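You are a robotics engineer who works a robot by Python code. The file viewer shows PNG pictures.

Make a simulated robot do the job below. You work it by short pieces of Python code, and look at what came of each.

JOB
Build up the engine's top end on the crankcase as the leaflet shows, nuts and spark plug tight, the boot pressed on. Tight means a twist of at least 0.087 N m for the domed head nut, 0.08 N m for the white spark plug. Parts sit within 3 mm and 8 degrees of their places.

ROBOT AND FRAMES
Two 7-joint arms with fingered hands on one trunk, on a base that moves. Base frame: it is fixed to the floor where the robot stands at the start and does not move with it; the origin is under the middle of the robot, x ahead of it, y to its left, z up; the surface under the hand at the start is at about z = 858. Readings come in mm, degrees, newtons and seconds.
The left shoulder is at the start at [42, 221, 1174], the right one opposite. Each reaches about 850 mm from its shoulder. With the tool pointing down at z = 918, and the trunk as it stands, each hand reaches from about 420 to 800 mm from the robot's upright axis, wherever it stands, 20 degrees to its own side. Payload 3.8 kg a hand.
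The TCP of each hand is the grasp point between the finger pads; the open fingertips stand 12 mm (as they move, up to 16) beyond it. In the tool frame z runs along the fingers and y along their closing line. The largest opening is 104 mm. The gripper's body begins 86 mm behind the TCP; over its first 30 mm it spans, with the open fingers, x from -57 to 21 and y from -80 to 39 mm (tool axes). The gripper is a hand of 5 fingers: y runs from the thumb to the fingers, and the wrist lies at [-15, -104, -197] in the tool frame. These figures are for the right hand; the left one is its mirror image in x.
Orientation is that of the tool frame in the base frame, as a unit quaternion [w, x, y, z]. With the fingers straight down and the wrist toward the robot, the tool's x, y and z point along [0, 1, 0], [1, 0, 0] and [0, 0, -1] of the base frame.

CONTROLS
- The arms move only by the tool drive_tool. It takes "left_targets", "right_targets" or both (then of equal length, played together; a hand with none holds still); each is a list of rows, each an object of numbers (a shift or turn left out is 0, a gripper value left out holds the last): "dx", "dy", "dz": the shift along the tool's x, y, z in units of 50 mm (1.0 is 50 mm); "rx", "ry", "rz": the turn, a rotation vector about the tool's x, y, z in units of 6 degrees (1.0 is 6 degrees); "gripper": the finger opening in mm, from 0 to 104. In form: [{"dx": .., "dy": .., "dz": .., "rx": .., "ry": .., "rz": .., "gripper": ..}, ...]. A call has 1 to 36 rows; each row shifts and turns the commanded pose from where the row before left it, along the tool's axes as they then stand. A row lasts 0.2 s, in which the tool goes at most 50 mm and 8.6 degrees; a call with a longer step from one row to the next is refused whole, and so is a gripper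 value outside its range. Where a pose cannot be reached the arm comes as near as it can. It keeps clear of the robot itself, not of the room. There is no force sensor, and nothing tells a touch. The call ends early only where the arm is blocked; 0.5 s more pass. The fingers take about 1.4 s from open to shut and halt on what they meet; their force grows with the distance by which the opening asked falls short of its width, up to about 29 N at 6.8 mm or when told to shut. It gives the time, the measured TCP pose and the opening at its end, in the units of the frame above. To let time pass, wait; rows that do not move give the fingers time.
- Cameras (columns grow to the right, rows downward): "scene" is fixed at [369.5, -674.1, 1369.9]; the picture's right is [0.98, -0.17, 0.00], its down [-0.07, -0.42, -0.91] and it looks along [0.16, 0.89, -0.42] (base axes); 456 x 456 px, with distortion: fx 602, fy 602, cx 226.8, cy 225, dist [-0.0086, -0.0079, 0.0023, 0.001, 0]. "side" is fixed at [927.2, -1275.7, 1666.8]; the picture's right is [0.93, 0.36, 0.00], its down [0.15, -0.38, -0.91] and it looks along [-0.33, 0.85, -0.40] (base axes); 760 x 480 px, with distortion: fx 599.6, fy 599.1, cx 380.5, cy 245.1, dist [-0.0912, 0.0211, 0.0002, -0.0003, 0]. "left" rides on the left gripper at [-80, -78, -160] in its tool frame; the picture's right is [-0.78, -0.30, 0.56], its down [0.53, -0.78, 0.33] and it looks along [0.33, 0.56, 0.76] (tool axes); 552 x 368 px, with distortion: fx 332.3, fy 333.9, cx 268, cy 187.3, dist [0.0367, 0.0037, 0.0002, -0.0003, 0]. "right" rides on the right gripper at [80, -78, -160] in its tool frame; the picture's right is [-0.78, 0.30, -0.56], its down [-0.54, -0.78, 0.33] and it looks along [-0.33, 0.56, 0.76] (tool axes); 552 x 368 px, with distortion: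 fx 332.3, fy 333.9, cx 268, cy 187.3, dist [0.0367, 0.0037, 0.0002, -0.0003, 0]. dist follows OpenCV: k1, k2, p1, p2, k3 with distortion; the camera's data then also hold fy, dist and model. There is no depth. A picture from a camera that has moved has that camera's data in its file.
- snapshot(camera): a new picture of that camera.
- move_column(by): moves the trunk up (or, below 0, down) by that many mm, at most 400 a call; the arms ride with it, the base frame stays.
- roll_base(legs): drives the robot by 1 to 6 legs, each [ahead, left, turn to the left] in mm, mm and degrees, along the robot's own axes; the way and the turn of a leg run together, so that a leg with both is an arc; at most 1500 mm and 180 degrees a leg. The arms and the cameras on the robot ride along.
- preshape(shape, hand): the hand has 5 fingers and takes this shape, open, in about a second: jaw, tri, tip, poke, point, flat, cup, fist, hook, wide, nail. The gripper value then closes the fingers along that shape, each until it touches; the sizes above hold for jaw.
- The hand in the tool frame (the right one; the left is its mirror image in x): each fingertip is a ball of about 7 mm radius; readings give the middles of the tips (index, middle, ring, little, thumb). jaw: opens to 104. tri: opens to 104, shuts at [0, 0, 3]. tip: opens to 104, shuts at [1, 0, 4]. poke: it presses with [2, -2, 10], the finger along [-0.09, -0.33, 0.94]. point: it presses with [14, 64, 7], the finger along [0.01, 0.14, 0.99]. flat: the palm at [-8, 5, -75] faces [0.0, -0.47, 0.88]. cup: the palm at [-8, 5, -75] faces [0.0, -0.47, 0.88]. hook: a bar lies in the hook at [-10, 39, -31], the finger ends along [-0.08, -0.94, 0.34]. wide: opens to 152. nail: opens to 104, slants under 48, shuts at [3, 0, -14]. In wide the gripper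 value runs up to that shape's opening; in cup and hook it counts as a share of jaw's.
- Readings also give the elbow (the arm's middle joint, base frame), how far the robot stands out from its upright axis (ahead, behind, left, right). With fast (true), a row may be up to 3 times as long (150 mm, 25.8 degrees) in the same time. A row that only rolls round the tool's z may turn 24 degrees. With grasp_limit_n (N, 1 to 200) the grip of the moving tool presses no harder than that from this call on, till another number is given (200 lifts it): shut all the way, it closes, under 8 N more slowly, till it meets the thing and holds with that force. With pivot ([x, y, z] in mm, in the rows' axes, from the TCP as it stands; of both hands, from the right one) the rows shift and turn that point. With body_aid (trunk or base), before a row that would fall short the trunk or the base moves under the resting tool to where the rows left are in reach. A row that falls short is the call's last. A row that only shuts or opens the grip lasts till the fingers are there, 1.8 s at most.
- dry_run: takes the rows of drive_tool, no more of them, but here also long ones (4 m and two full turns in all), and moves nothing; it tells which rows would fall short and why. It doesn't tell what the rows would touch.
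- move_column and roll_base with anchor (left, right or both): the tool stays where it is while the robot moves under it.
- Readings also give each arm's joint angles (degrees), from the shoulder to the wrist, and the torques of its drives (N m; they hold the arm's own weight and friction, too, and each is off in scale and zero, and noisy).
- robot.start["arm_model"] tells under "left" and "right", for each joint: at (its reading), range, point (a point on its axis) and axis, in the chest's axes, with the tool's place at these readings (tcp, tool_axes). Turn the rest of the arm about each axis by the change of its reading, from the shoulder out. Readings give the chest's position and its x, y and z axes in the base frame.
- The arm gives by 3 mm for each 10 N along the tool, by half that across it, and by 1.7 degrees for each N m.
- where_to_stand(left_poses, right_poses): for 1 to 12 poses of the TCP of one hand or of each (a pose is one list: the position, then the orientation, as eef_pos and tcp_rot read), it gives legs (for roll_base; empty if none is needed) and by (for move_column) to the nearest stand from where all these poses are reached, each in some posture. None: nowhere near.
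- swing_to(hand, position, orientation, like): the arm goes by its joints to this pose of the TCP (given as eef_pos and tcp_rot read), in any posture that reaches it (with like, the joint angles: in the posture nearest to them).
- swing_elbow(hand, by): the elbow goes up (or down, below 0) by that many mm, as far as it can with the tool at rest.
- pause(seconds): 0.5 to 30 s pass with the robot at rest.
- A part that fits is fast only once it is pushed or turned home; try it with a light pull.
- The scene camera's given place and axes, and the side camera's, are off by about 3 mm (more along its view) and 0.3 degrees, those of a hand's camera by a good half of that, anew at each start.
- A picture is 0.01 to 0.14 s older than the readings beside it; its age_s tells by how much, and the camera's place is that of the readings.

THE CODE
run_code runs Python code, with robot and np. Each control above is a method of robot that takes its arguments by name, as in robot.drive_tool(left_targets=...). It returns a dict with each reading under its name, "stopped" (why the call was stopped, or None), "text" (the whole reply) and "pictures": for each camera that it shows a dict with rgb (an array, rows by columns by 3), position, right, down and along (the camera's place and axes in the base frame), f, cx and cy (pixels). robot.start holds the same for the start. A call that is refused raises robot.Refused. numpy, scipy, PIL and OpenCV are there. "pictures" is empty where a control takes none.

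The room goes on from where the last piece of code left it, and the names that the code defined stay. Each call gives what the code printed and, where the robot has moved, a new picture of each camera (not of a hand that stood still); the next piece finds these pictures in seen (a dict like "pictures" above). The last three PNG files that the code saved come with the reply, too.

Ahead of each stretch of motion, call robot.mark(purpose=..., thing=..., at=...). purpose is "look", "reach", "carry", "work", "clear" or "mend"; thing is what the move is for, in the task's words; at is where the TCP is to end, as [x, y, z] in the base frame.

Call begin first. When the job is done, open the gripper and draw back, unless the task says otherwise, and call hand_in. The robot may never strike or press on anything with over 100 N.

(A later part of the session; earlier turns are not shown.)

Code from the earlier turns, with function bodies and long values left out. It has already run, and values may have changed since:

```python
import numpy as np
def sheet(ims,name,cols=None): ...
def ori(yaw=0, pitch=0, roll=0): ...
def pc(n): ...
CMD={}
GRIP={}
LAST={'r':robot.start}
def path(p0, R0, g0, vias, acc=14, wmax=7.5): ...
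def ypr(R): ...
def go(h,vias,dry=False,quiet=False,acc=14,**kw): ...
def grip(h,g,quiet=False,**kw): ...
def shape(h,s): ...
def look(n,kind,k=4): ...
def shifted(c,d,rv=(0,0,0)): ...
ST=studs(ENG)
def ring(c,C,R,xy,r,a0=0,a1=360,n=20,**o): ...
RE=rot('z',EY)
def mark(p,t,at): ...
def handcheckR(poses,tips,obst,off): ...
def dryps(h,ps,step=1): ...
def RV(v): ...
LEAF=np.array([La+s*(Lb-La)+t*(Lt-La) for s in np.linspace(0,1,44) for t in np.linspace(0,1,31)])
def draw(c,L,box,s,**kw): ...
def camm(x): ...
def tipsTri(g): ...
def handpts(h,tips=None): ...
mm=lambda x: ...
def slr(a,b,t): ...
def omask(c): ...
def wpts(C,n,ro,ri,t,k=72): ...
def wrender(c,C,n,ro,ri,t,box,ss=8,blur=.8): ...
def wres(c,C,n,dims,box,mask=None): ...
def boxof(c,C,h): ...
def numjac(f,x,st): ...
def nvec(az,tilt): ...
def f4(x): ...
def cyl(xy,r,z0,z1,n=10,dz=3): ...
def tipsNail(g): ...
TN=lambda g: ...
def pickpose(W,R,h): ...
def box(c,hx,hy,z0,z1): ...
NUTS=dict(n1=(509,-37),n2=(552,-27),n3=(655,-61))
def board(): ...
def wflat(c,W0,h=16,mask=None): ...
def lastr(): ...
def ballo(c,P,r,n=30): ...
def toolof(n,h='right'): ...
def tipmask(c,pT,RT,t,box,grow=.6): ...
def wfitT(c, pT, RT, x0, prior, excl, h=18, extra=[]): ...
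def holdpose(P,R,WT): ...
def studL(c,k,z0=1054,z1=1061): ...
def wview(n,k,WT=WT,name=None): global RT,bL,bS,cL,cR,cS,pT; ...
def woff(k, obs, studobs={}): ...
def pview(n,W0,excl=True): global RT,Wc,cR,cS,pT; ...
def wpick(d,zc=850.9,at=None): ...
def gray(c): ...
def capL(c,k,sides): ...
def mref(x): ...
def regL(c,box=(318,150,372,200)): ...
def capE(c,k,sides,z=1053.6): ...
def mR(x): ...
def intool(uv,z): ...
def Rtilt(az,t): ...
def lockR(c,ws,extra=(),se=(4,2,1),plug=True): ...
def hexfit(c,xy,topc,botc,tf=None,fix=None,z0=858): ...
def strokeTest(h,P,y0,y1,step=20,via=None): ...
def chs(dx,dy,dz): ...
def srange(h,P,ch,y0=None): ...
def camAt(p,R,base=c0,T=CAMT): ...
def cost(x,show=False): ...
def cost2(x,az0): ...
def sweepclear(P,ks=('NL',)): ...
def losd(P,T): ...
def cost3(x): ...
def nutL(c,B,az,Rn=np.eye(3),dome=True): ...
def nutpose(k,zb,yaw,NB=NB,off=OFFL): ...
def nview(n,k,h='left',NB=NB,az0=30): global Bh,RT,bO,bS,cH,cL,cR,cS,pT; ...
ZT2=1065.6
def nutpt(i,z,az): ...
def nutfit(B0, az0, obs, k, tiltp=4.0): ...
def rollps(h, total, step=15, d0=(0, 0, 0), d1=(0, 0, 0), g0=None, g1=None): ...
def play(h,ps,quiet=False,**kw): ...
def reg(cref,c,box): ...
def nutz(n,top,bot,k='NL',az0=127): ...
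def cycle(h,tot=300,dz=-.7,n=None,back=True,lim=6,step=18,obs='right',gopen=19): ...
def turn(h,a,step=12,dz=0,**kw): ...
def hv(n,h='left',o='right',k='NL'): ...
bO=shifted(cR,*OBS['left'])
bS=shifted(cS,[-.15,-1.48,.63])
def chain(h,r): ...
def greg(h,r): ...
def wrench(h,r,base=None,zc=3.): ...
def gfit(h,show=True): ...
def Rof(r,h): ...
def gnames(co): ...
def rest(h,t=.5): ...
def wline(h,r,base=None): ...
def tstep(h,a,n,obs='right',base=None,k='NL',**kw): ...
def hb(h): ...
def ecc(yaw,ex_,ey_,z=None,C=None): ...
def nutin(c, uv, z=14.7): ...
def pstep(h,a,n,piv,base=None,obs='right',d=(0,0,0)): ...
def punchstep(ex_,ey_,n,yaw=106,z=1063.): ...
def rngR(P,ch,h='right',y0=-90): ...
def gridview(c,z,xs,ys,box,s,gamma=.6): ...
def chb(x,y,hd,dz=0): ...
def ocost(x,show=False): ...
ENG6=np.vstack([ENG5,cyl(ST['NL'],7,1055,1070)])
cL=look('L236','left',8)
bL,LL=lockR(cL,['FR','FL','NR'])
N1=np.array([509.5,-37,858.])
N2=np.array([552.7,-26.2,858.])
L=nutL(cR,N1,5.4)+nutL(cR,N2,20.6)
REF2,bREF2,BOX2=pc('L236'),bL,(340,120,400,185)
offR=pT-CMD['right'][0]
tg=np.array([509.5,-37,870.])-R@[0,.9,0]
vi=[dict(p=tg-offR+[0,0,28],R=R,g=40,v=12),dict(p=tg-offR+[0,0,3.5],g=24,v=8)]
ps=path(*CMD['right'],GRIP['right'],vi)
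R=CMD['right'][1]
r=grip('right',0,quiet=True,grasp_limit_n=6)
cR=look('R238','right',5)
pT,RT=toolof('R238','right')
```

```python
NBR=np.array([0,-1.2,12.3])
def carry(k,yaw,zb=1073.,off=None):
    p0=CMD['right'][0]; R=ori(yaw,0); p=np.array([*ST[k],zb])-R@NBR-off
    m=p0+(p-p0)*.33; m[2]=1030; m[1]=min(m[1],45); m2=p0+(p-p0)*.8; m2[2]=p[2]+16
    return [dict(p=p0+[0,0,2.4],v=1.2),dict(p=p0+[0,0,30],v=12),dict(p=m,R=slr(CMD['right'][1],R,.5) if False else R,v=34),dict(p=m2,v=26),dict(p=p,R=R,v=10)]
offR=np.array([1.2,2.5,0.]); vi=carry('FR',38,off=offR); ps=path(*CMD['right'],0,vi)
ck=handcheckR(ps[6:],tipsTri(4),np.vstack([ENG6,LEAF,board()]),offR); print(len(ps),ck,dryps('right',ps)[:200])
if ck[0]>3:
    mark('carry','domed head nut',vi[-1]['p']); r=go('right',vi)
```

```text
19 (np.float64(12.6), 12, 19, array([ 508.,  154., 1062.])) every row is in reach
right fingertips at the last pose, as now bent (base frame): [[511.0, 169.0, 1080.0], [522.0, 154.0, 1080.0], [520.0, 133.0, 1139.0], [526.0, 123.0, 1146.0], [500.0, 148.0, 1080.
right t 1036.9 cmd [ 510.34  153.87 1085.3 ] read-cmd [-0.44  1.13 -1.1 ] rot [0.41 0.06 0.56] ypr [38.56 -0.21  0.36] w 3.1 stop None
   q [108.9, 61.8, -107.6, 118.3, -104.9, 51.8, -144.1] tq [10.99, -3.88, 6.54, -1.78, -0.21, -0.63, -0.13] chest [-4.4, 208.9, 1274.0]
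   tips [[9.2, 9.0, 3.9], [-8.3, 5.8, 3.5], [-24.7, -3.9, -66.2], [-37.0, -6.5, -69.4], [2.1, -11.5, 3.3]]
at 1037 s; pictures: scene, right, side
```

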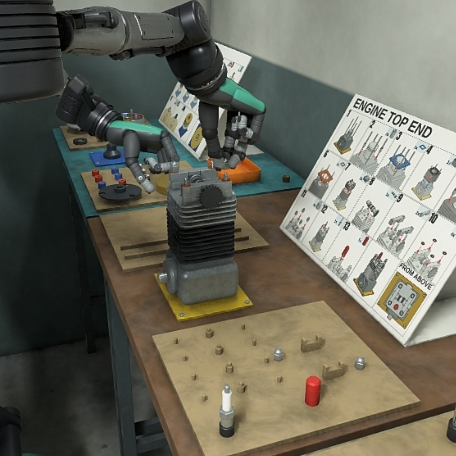

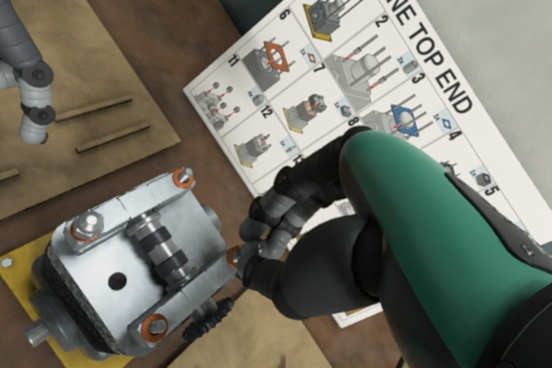

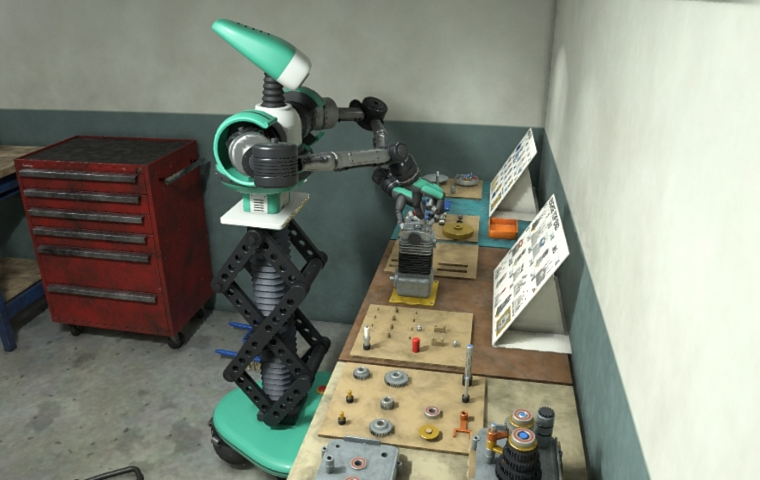

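```python
def obsL(n,k=6):
    c=look(n,'left',k); s_=reg(REF2,c,BOX2); b=dict(bREF2); b['rgb']=c['rgb']; b['cx']=bREF2['cx']+s_[0]; b['cy']=bREF2['cy']+s_[1]; return b,s_
print({k:(v if k!='rgb' else None) for k,v in bREF2.items()})
def nv2(n,k,ws,Bh=None,az0=30):
    global bH,bO,bS,pT,RT
    c=look('R%d'%n,'right',6); bO,s_=obsL('L%d'%n); bS=shifted(look('S%d'%n,'scene',6),[-.15,-1.48,.63])
    bH,LL=lockR(c,ws); pT,RT=toolof('R%d'%n,'right'); pT=pT+bH['position']-c['position']; print('tool',pT,'off',pT-CMD['right'][0],'obs shift',s_)
    if Bh is None: Bh=pT+RT@NBR
    az=ypr(RT)[0]+az0; print('pred',Bh-[*ST[k],ZT2]); show2(n,k,Bh,az)
def show2(n,k,Bh,az,Rn=np.eye(3)):
    L=[l for c in(bH,bO,bS) for l in nutL(c,Bh,az,Rn)+studL(c,k,1055,1060)+[ring(c,np.array([*ST[k],1054.8]),RE,(0,0),7.0)]]
    M=np.array([*ST[k],1070.]); B_=[(bH,tuple(boxof(bH,M,30)),10),(bO,tuple(boxof(bO,M,27)),11),(bS,tuple(boxof(bS,M,17)),17.5)]
    sheet([draw(c,LL,b,s,gamma=.65) for LL in([],[(l[0],l[1]) for l in L]) for c,b,s in B_],'n%d.png'%n,3)
nv2(239,'FR',['FL','NR'])
```

```text
{'position': array([ 304.8 ,  323.99, 1159.29]), 'right': array([-0.24, -0.97,  0.03]), 'down': array([-0.66,  0.13, -0.74]), 'along': array([ 0.72, -0.2 , -0.67]), 'f': 332.3, 'cx': 268.0, 'cy': 187.3, 'fy': 333.9, 'dist': array([ 0.04,  0.  ,  0.  , -0.  ,  0.  ]), 'model': 'radial', 'age_s': 0.028, 'rgb': None}
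fit [-0.5   0.19  2.34 -0.03  0.04  0.09] sd [0.48 0.48 0.75 0.12 0.12 0.13]
 line res [-0.08, -0.09, 0.21]
tool [ 510.24  155.83 1085.95] off [-0.1   1.96  0.65] obs shift [-1.04  0.25]
pred [-1.28 -0.46  8.05]
at 1037 s; pictures: n239.png
```

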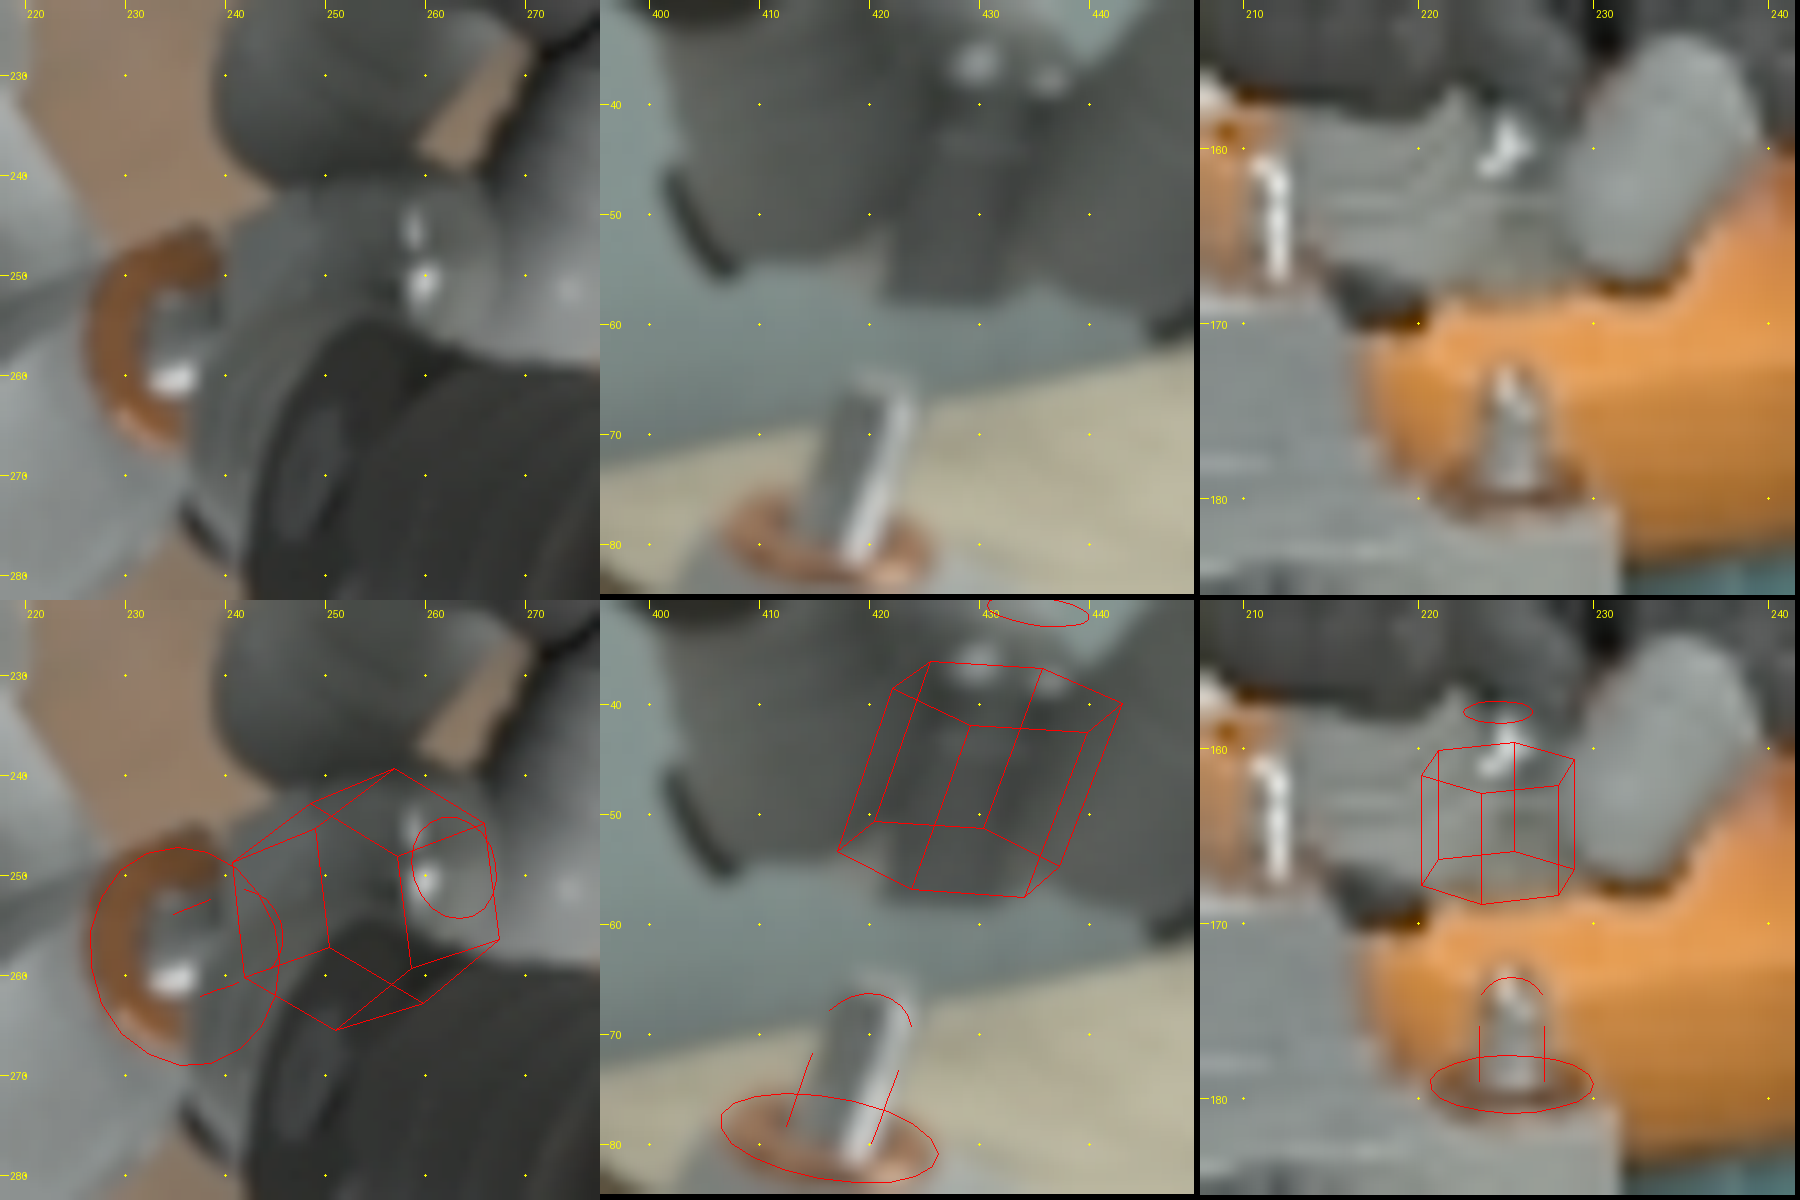

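```python
B0=pT+RT@np.array([0,1.,12.6])
x=nutfit(B0,68,[(bO,(420.8,57.7),0),(bO,(431.8,58.3),0),(bO,(426.5,43.2),9.8),(bH,(264,246),None),(bH,(240,246.5),0),(bS,(224.2,169),0)],'FR')
print('in tool',RT.T@(x[:3]-pT)); show2(239,'FR',x[:3],x[3],RV([x[4],x[5],0]))
```

```text
nut bottom - tip [-0.16  0.98  6.87] az 72.3 tilt [0.6 3.5] sd [0.32 0.34 0.28 2.83 1.42 1.96] res [ 0.4  0.1 -0.4 -0.1 -0.4 -0.5 -0.6  0.2  0.2  0.2  0.3  0.3]
in tool [ 0.43  0.57 13.49]
at 1037 s; pictures: n239.png
```

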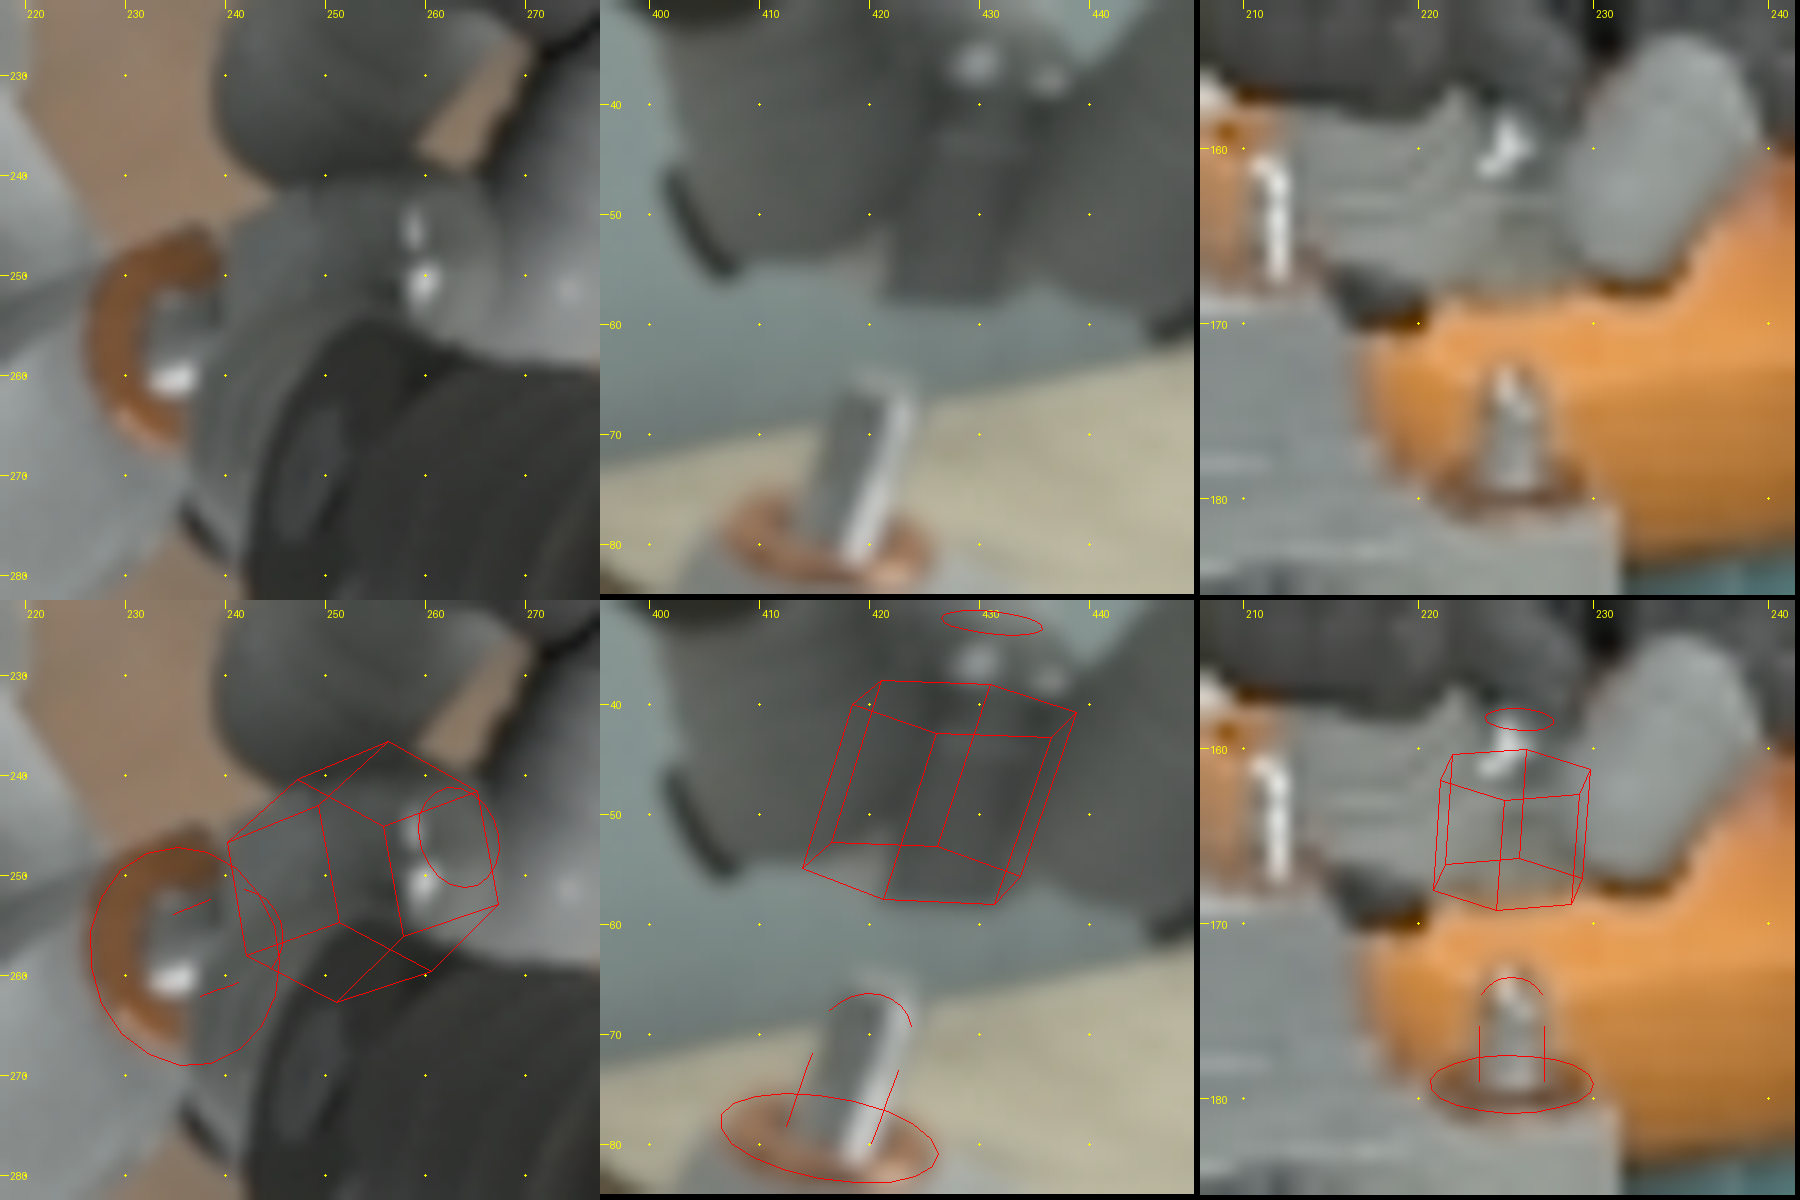

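```python
r=rest('right'); dB=wline('right',r)
p0=CMD['right'][0].copy(); mark('carry','domed head nut',p0+[.2,-1.1,-15])
r=go('right',[dict(p=p0+[.2,-1.2,-4],v=4),dict(p=p0+[.2,-1.2,-11],v=3)],quiet=True); wline('right',r,dB)
NBR=np.array([.4,.6,13.4]); nv2(240,'FR',['FL','NR'],az0=34)
```

```text
1037.4 yaw 39 w 3.6 F [0.2 0.3 0.2] Mxy [-0. -0.] twist -0.02 [8.5, 7.7, 3.9] [-8.7, 6.5, 3.9] [1.4, -10.5, 3.3] z 1084.3
1038.7 yaw 39 w 3.3 F [-1.3 -0.5 -0.9] Mxy [-0.  0.] twist 0.018 [8.5, 7.7, 3.9] [-8.7, 6.5, 3.9] [-0.2, -10.5, 3.1] z 1073.0
fit [-0.93  1.05  1.59 -0.02  0.05  0.14] sd [0.47 0.48 0.74 0.12 0.13 0.15]
 line res [0.02, -0.03, 0.12]
tool [ 511.42  155.49 1075.27] off [0.88 2.82 0.97] obs shift [-1.05  0.17]
pred [ 1.07  0.65 -3.72]
at 1039 s; pictures: scene, right, side, n240.png
```

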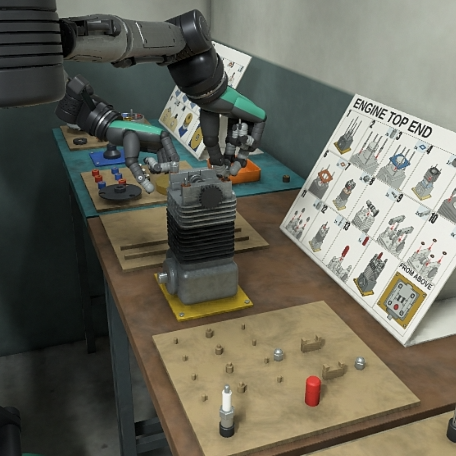

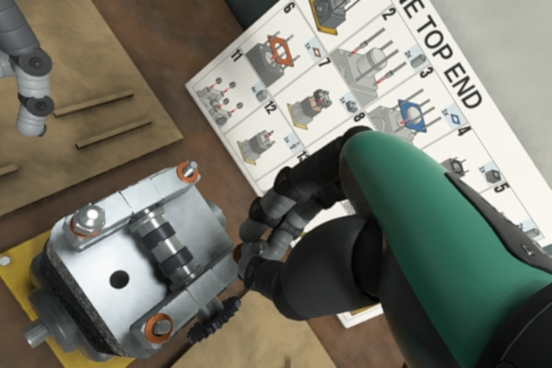

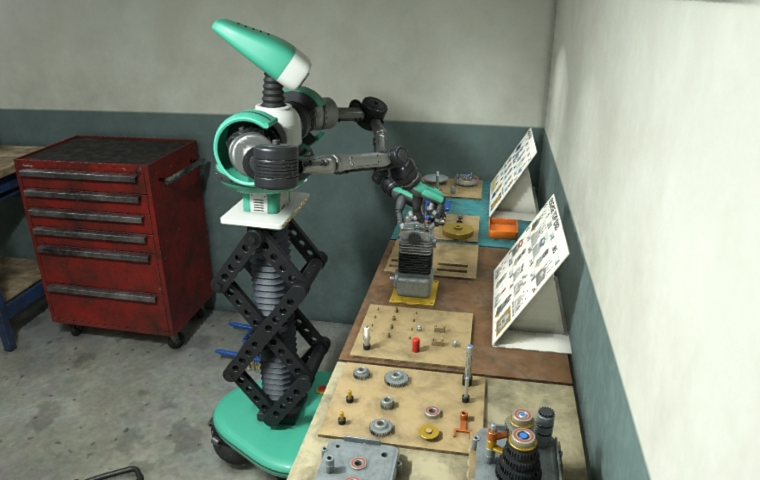

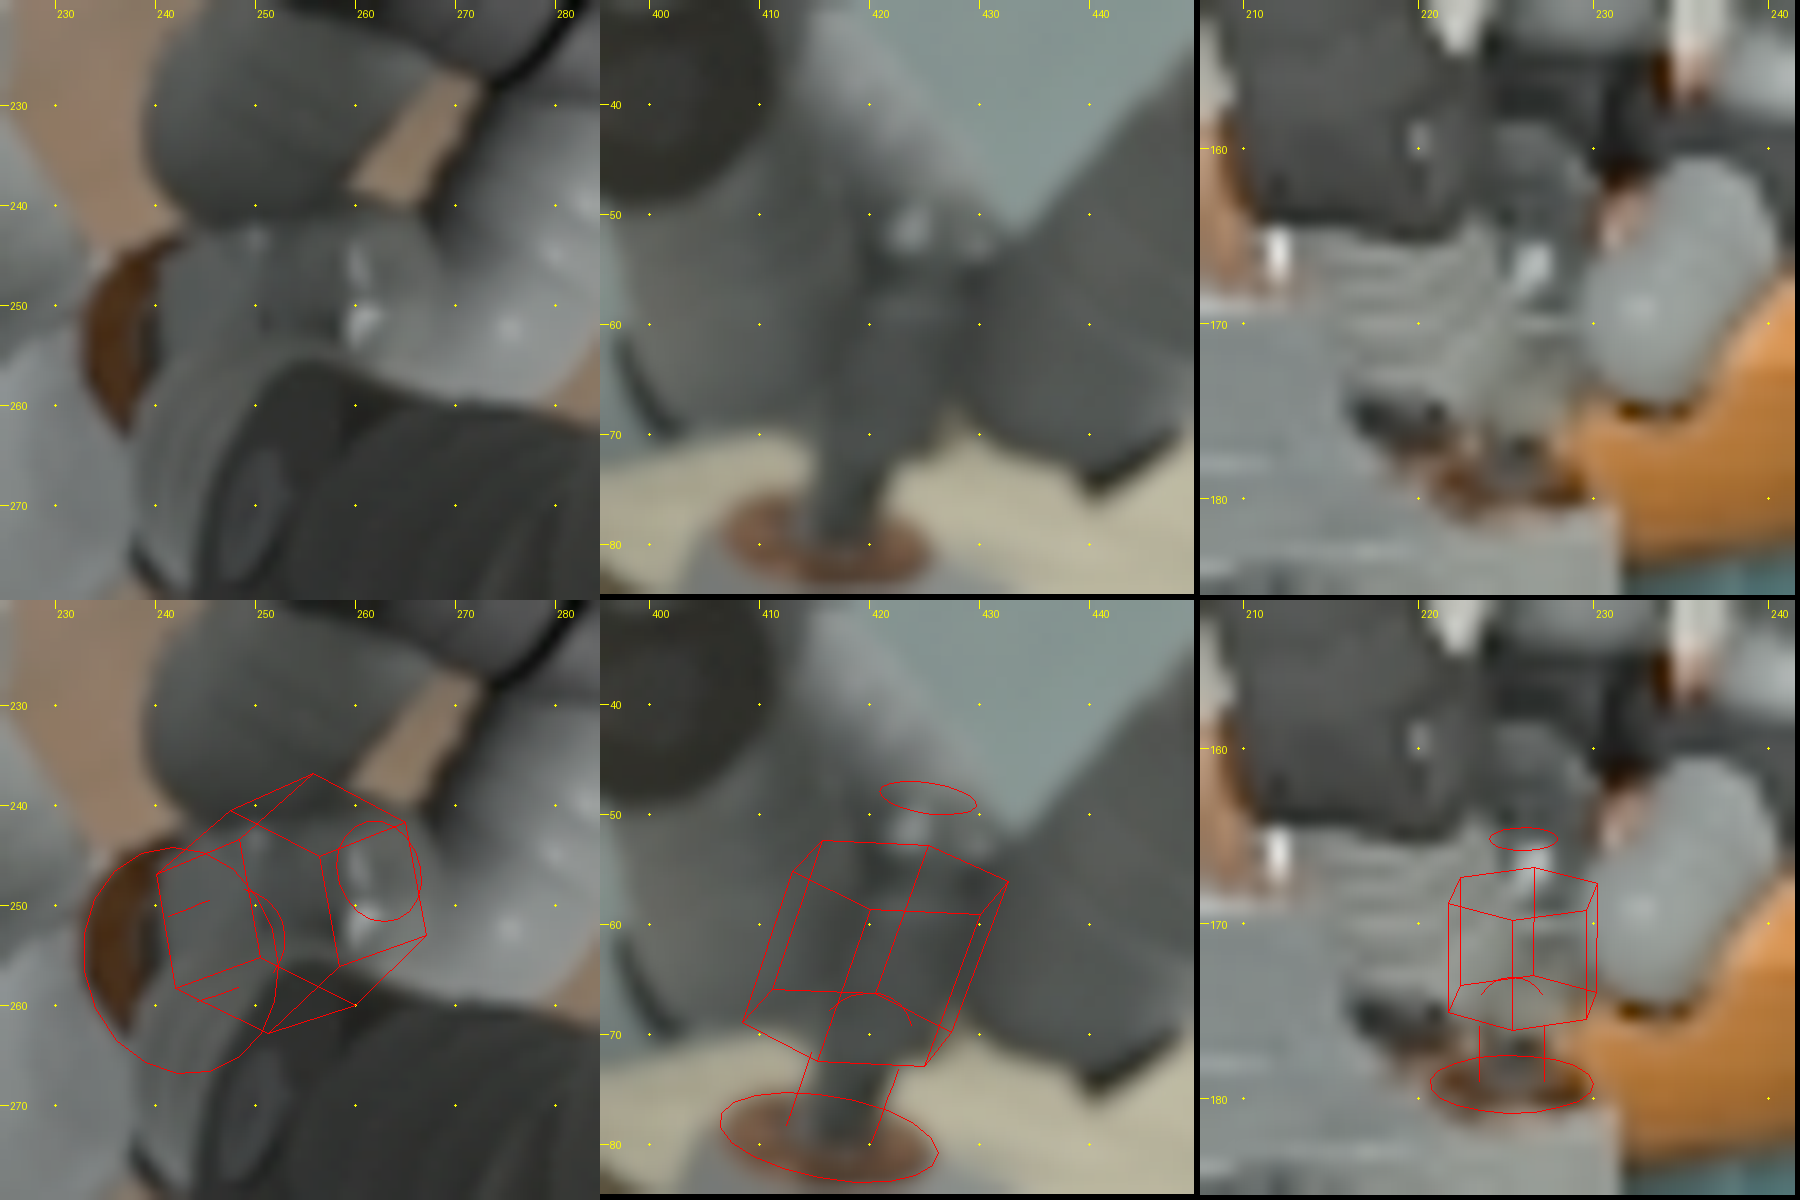

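```python
CF=np.array([*(ST['FR']-np.array([.6,2.3])),1068.3])
mark('work','domed head nut',CF)
r=go('right',[dict(p=CF,v=3)],quiet=True); wline('right',r,dB); print(r["right joints allow a turn about the tool's z of"])
print(dryps('right',rollps('right',320,18,d0=(0,0,-.5)))[:400])
nv2(241,'FR',['FL','NR'],az0=34)
```

```text
1039.8 yaw 38 w 1.8 F [-0.7  0.6  3.8] Mxy [0. 0.] twist 0.082 [8.5, 7.7, 3.9] [-8.7, 6.5, 3.9] [-0.2, -10.5, 3.1] z 1068.1
[340.0, -10.0]
every row is in reach
right fingertips at the last pose, as now bent (base frame): [[503.0, 166.0, 1063.0], [520.0, 160.0, 1064.0], [534.0, 147.0, 1133.0], [545.0, 142.0, 1137.0], [508.0, 145.0, 1064.0]]
fit [-0.39  0.89  1.42 -0.02  0.03  0.08] sd [0.46 0.46 0.72 0.12 0.12 0.12]
 line res [-0.16, -0.06, 0.23]
tool [ 510.38  155.54 1072.35] off [0.39 2.21 4.05] obs shift [-1.58  0.12]
pred [ 0.08  0.72 -6.65]
at 1040 s; pictures: scene, right, side, n241.png
```

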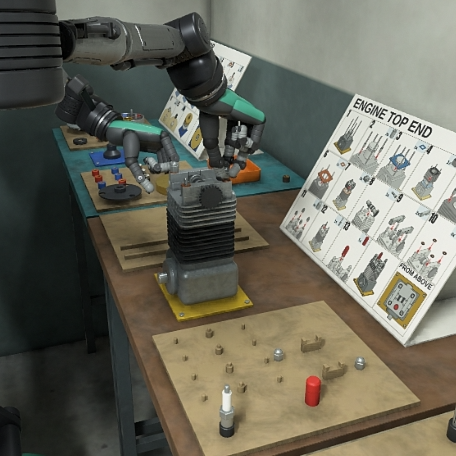

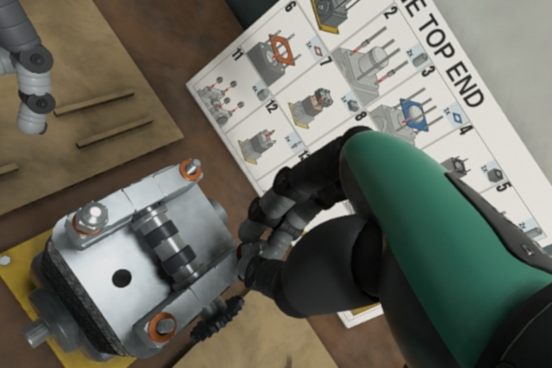

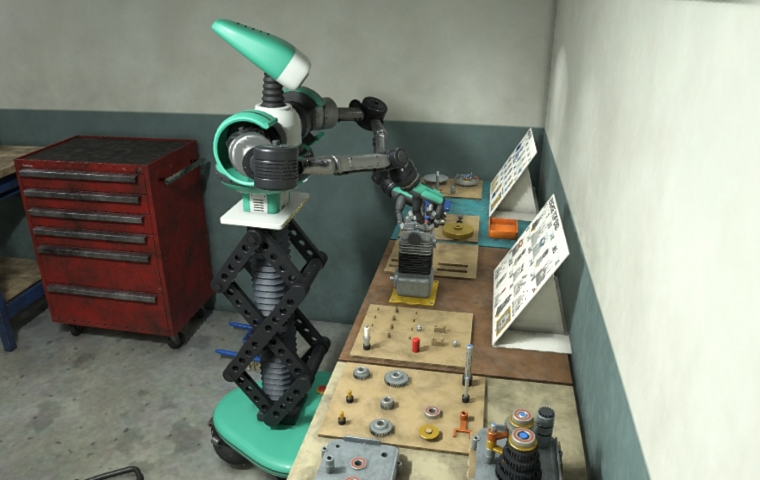

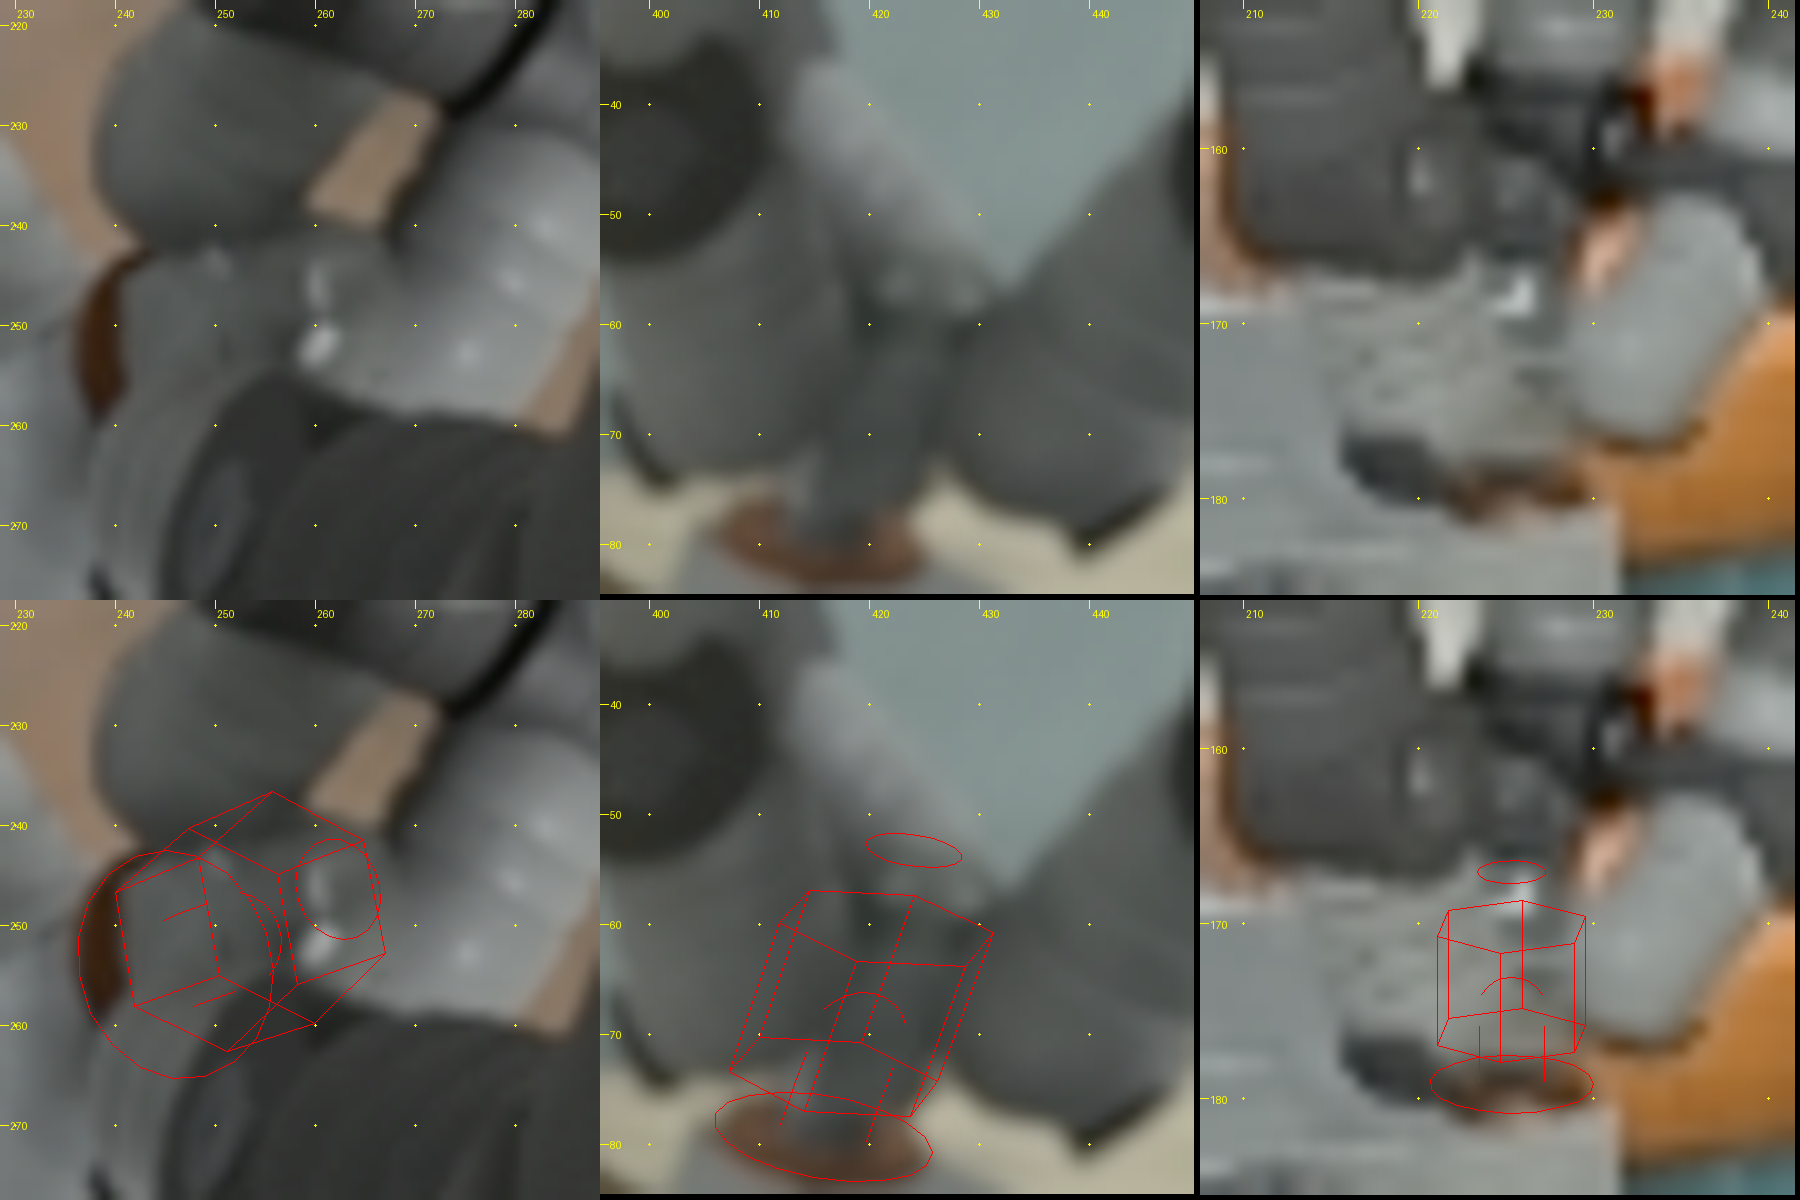

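```python
r=play('right',rollps('right',322,18,d0=(0,0,-.8)),quiet=True); wline('right',r); print(r['right_joint angles'],r["right joints allow a turn about the tool's z of"])
def pv(n,k,half=(26,20)):
    a=look('H%s'%n,'right',4); b,_=obsL('O%s'%n,5); M=np.array([*ST[k],1063.])
    return [draw(a,[],(232,222,284,274),9,gamma=.6),draw(b,[],tuple(boxof(b,M,20)),11.7,gamma=.6)]
sheet(pv(242,'FR'),'a.png',2)
```

```text
1044.4 yaw 76 w 2.3 F [1.1 0.5 1.7] Mxy [-0. -0.] twist 0.028 [9.2, 7.0, 4.6] [-8.3, 7.6, 4.3] [0.3, -10.0, 3.8] z 1067.3
[122.4, 54.4, -129.3, 104.5, -54.0, 39.8, 144.1] [10.0, -330.0]
at 1044 s; pictures: scene, right, side, a.png
```

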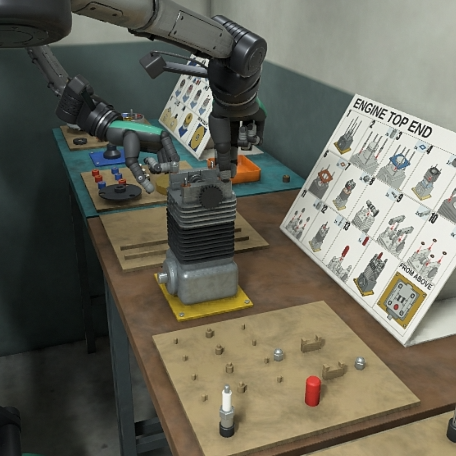

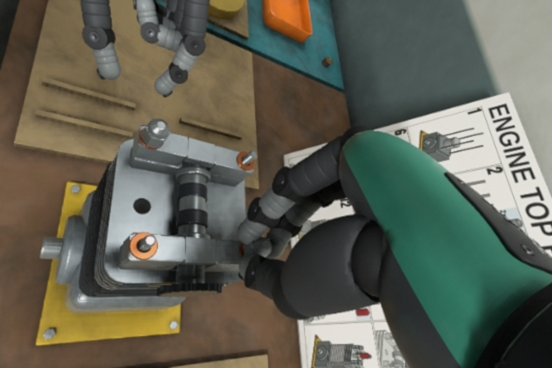

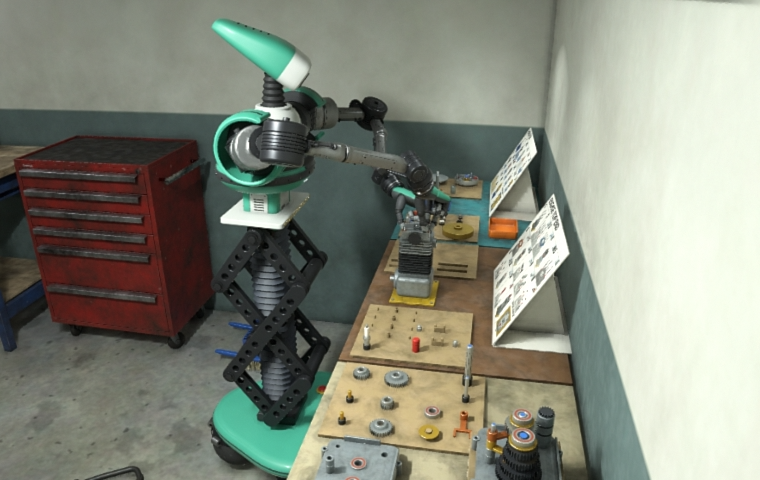

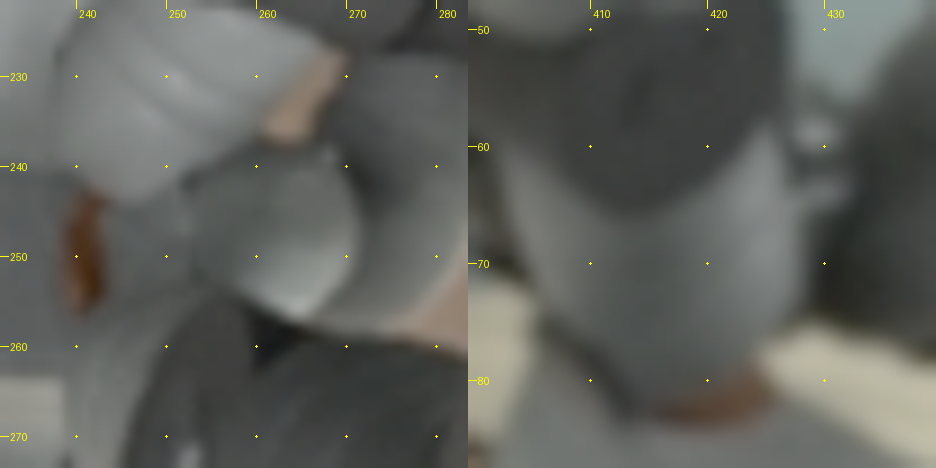

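```python
grip('right',19,quiet=True); r=play('right',rollps('right',-324,23,d1=(0,0,-.8)),quiet=True); wline('right',r)
b,s_=obsL('O243',8); M=np.array([*ST['FR'],1063.]); a=look('H243','right',4)
L=nutL(b,np.array([*ST['FR'],1058.4]),72-322)+[ring(b,np.array([*ST['FR'],1054.8]),RE,(0,0),7.0)]
sheet([draw(a,[],(232,222,284,274),11,gamma=.6),draw(b,[],tuple(boxof(b,M,20)),14,gamma=.6),draw(b,[(l[0],l[1]) for l in L],tuple(boxof(b,M,20)),14,gamma=.6)],'a.png',3)
```

```text
1049.8 yaw 40 w 17.9 F [0.1 0.8 0.6] Mxy [-0. -0.] twist 0.022 [8.6, 16.2, 4.0] [-9.3, 15.7, 3.3] [0.1, -17.1, 2.7] z 1066.6
at 1050 s; pictures: scene, right, side, a.png
```

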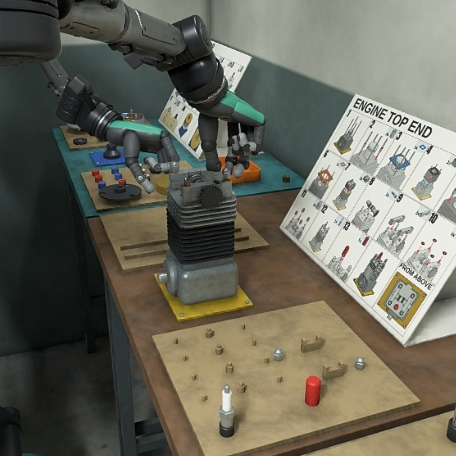

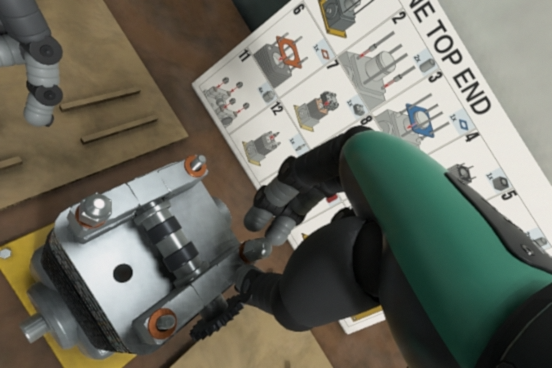

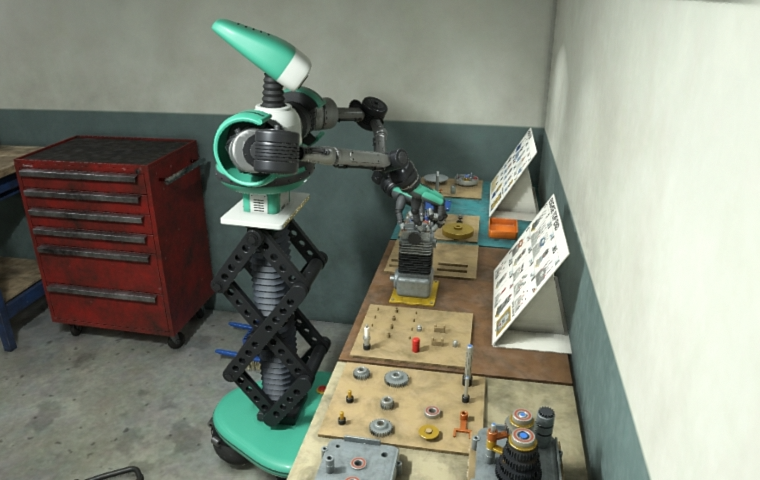

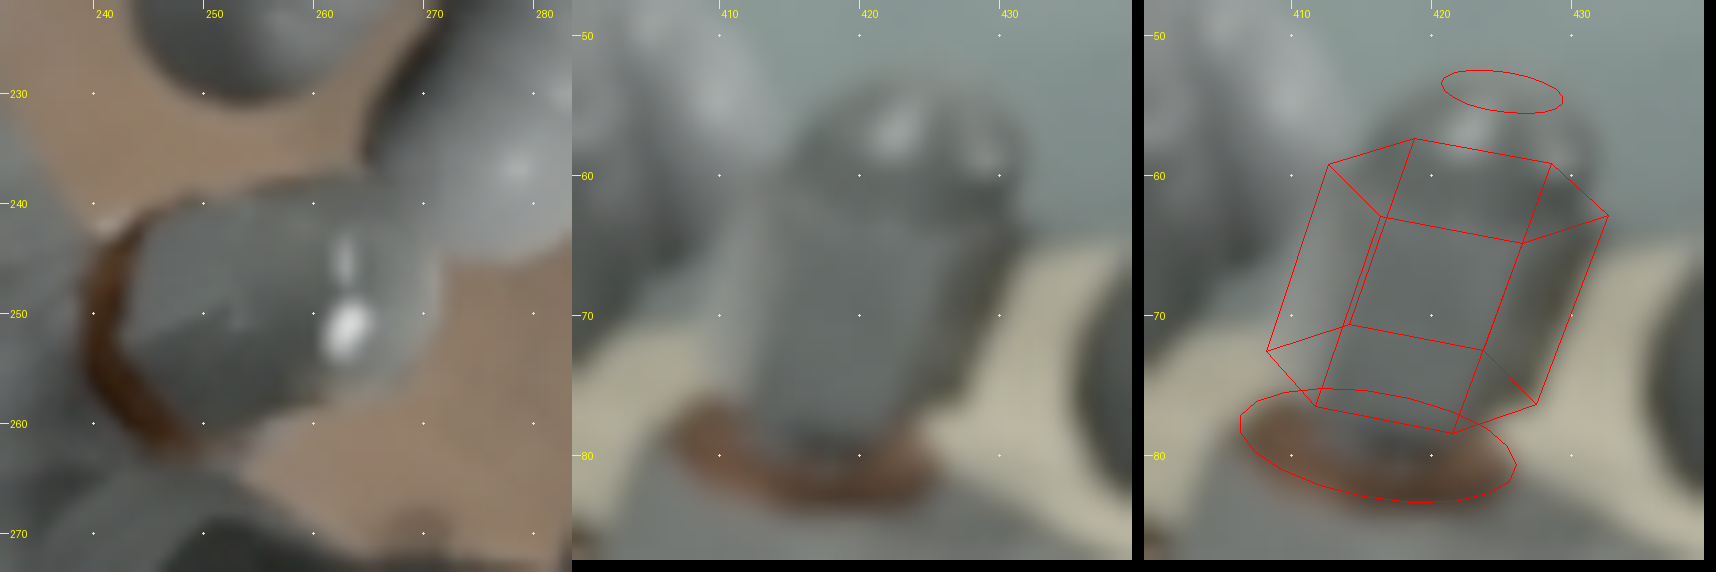

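```python
def cyc(tot,back,dz,n,k,lim=6):
    h='right'; r=grip(h,0,quiet=True,grasp_limit_n=lim); wline(h,r)
    r=play(h,rollps(h,tot,18,d0=(0,0,dz)),quiet=True); wline(h,r); t1=r[h+'_fingertips']; ims=pv('%se'%n,k)
    if t1[4][1]>-5 or min(t1[0][1],t1[1][1])<2: print('FINGERS CROSSED - not opening'); return False,ims
    grip(h,19,quiet=True)
    if back: play(h,rollps(h,-back,23),quiet=True)
    return True,ims+pv(n,k)
IM=[]
for tot,n in ((324,244),(300,245),(300,246)):
    ok,ims=cyc(tot,300,-.8,n,'FR'); IM+=ims
    if not ok: break
sheet(IM,'a.png',4); print(CMD['right'][0],ypr(CMD['right'][1]))
```

```text
1051.1 yaw 40 w 6.1 F [ 0.1  1.6 -0.8] Mxy [-0.  0.] twist -0.052 [9.0, 9.7, 3.6] [-8.8, 8.5, 4.2] [0.0, -10.6, 2.7] z 1066.1
1055.7 yaw 77 w 4.1 F [3.1 0.8 3.7] Mxy [-0. -0.] twist 0.018 [9.6, 6.9, 3.2] [-9.8, 7.6, 3.4] [-2.3, -9.1, 2.8] z 1064.8
1062.5 yaw 16 w 4.7 F [-1.1 -0.3 -0.8] Mxy [0.   0.01] twist -0.058 [7.4, 10.3, 4.4] [-7.9, 7.9, 3.6] [-0.2, -11.1, 3.0] z 1066.7
1067.0 yaw 76 w 2.6 F [3.  2.6 2.5] Mxy [ 0. -0.] twist 0.009 [8.7, 8.0, 3.2] [-9.2, 1.2, 1.2] [2.1, -6.4, 2.1] z 1064.4
FINGERS CROSSED - not opening
[ 509.99  153.33 1065.1 ] [76.  0.  0.]
at 1068 s; pictures: scene, right, side, a.png
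```

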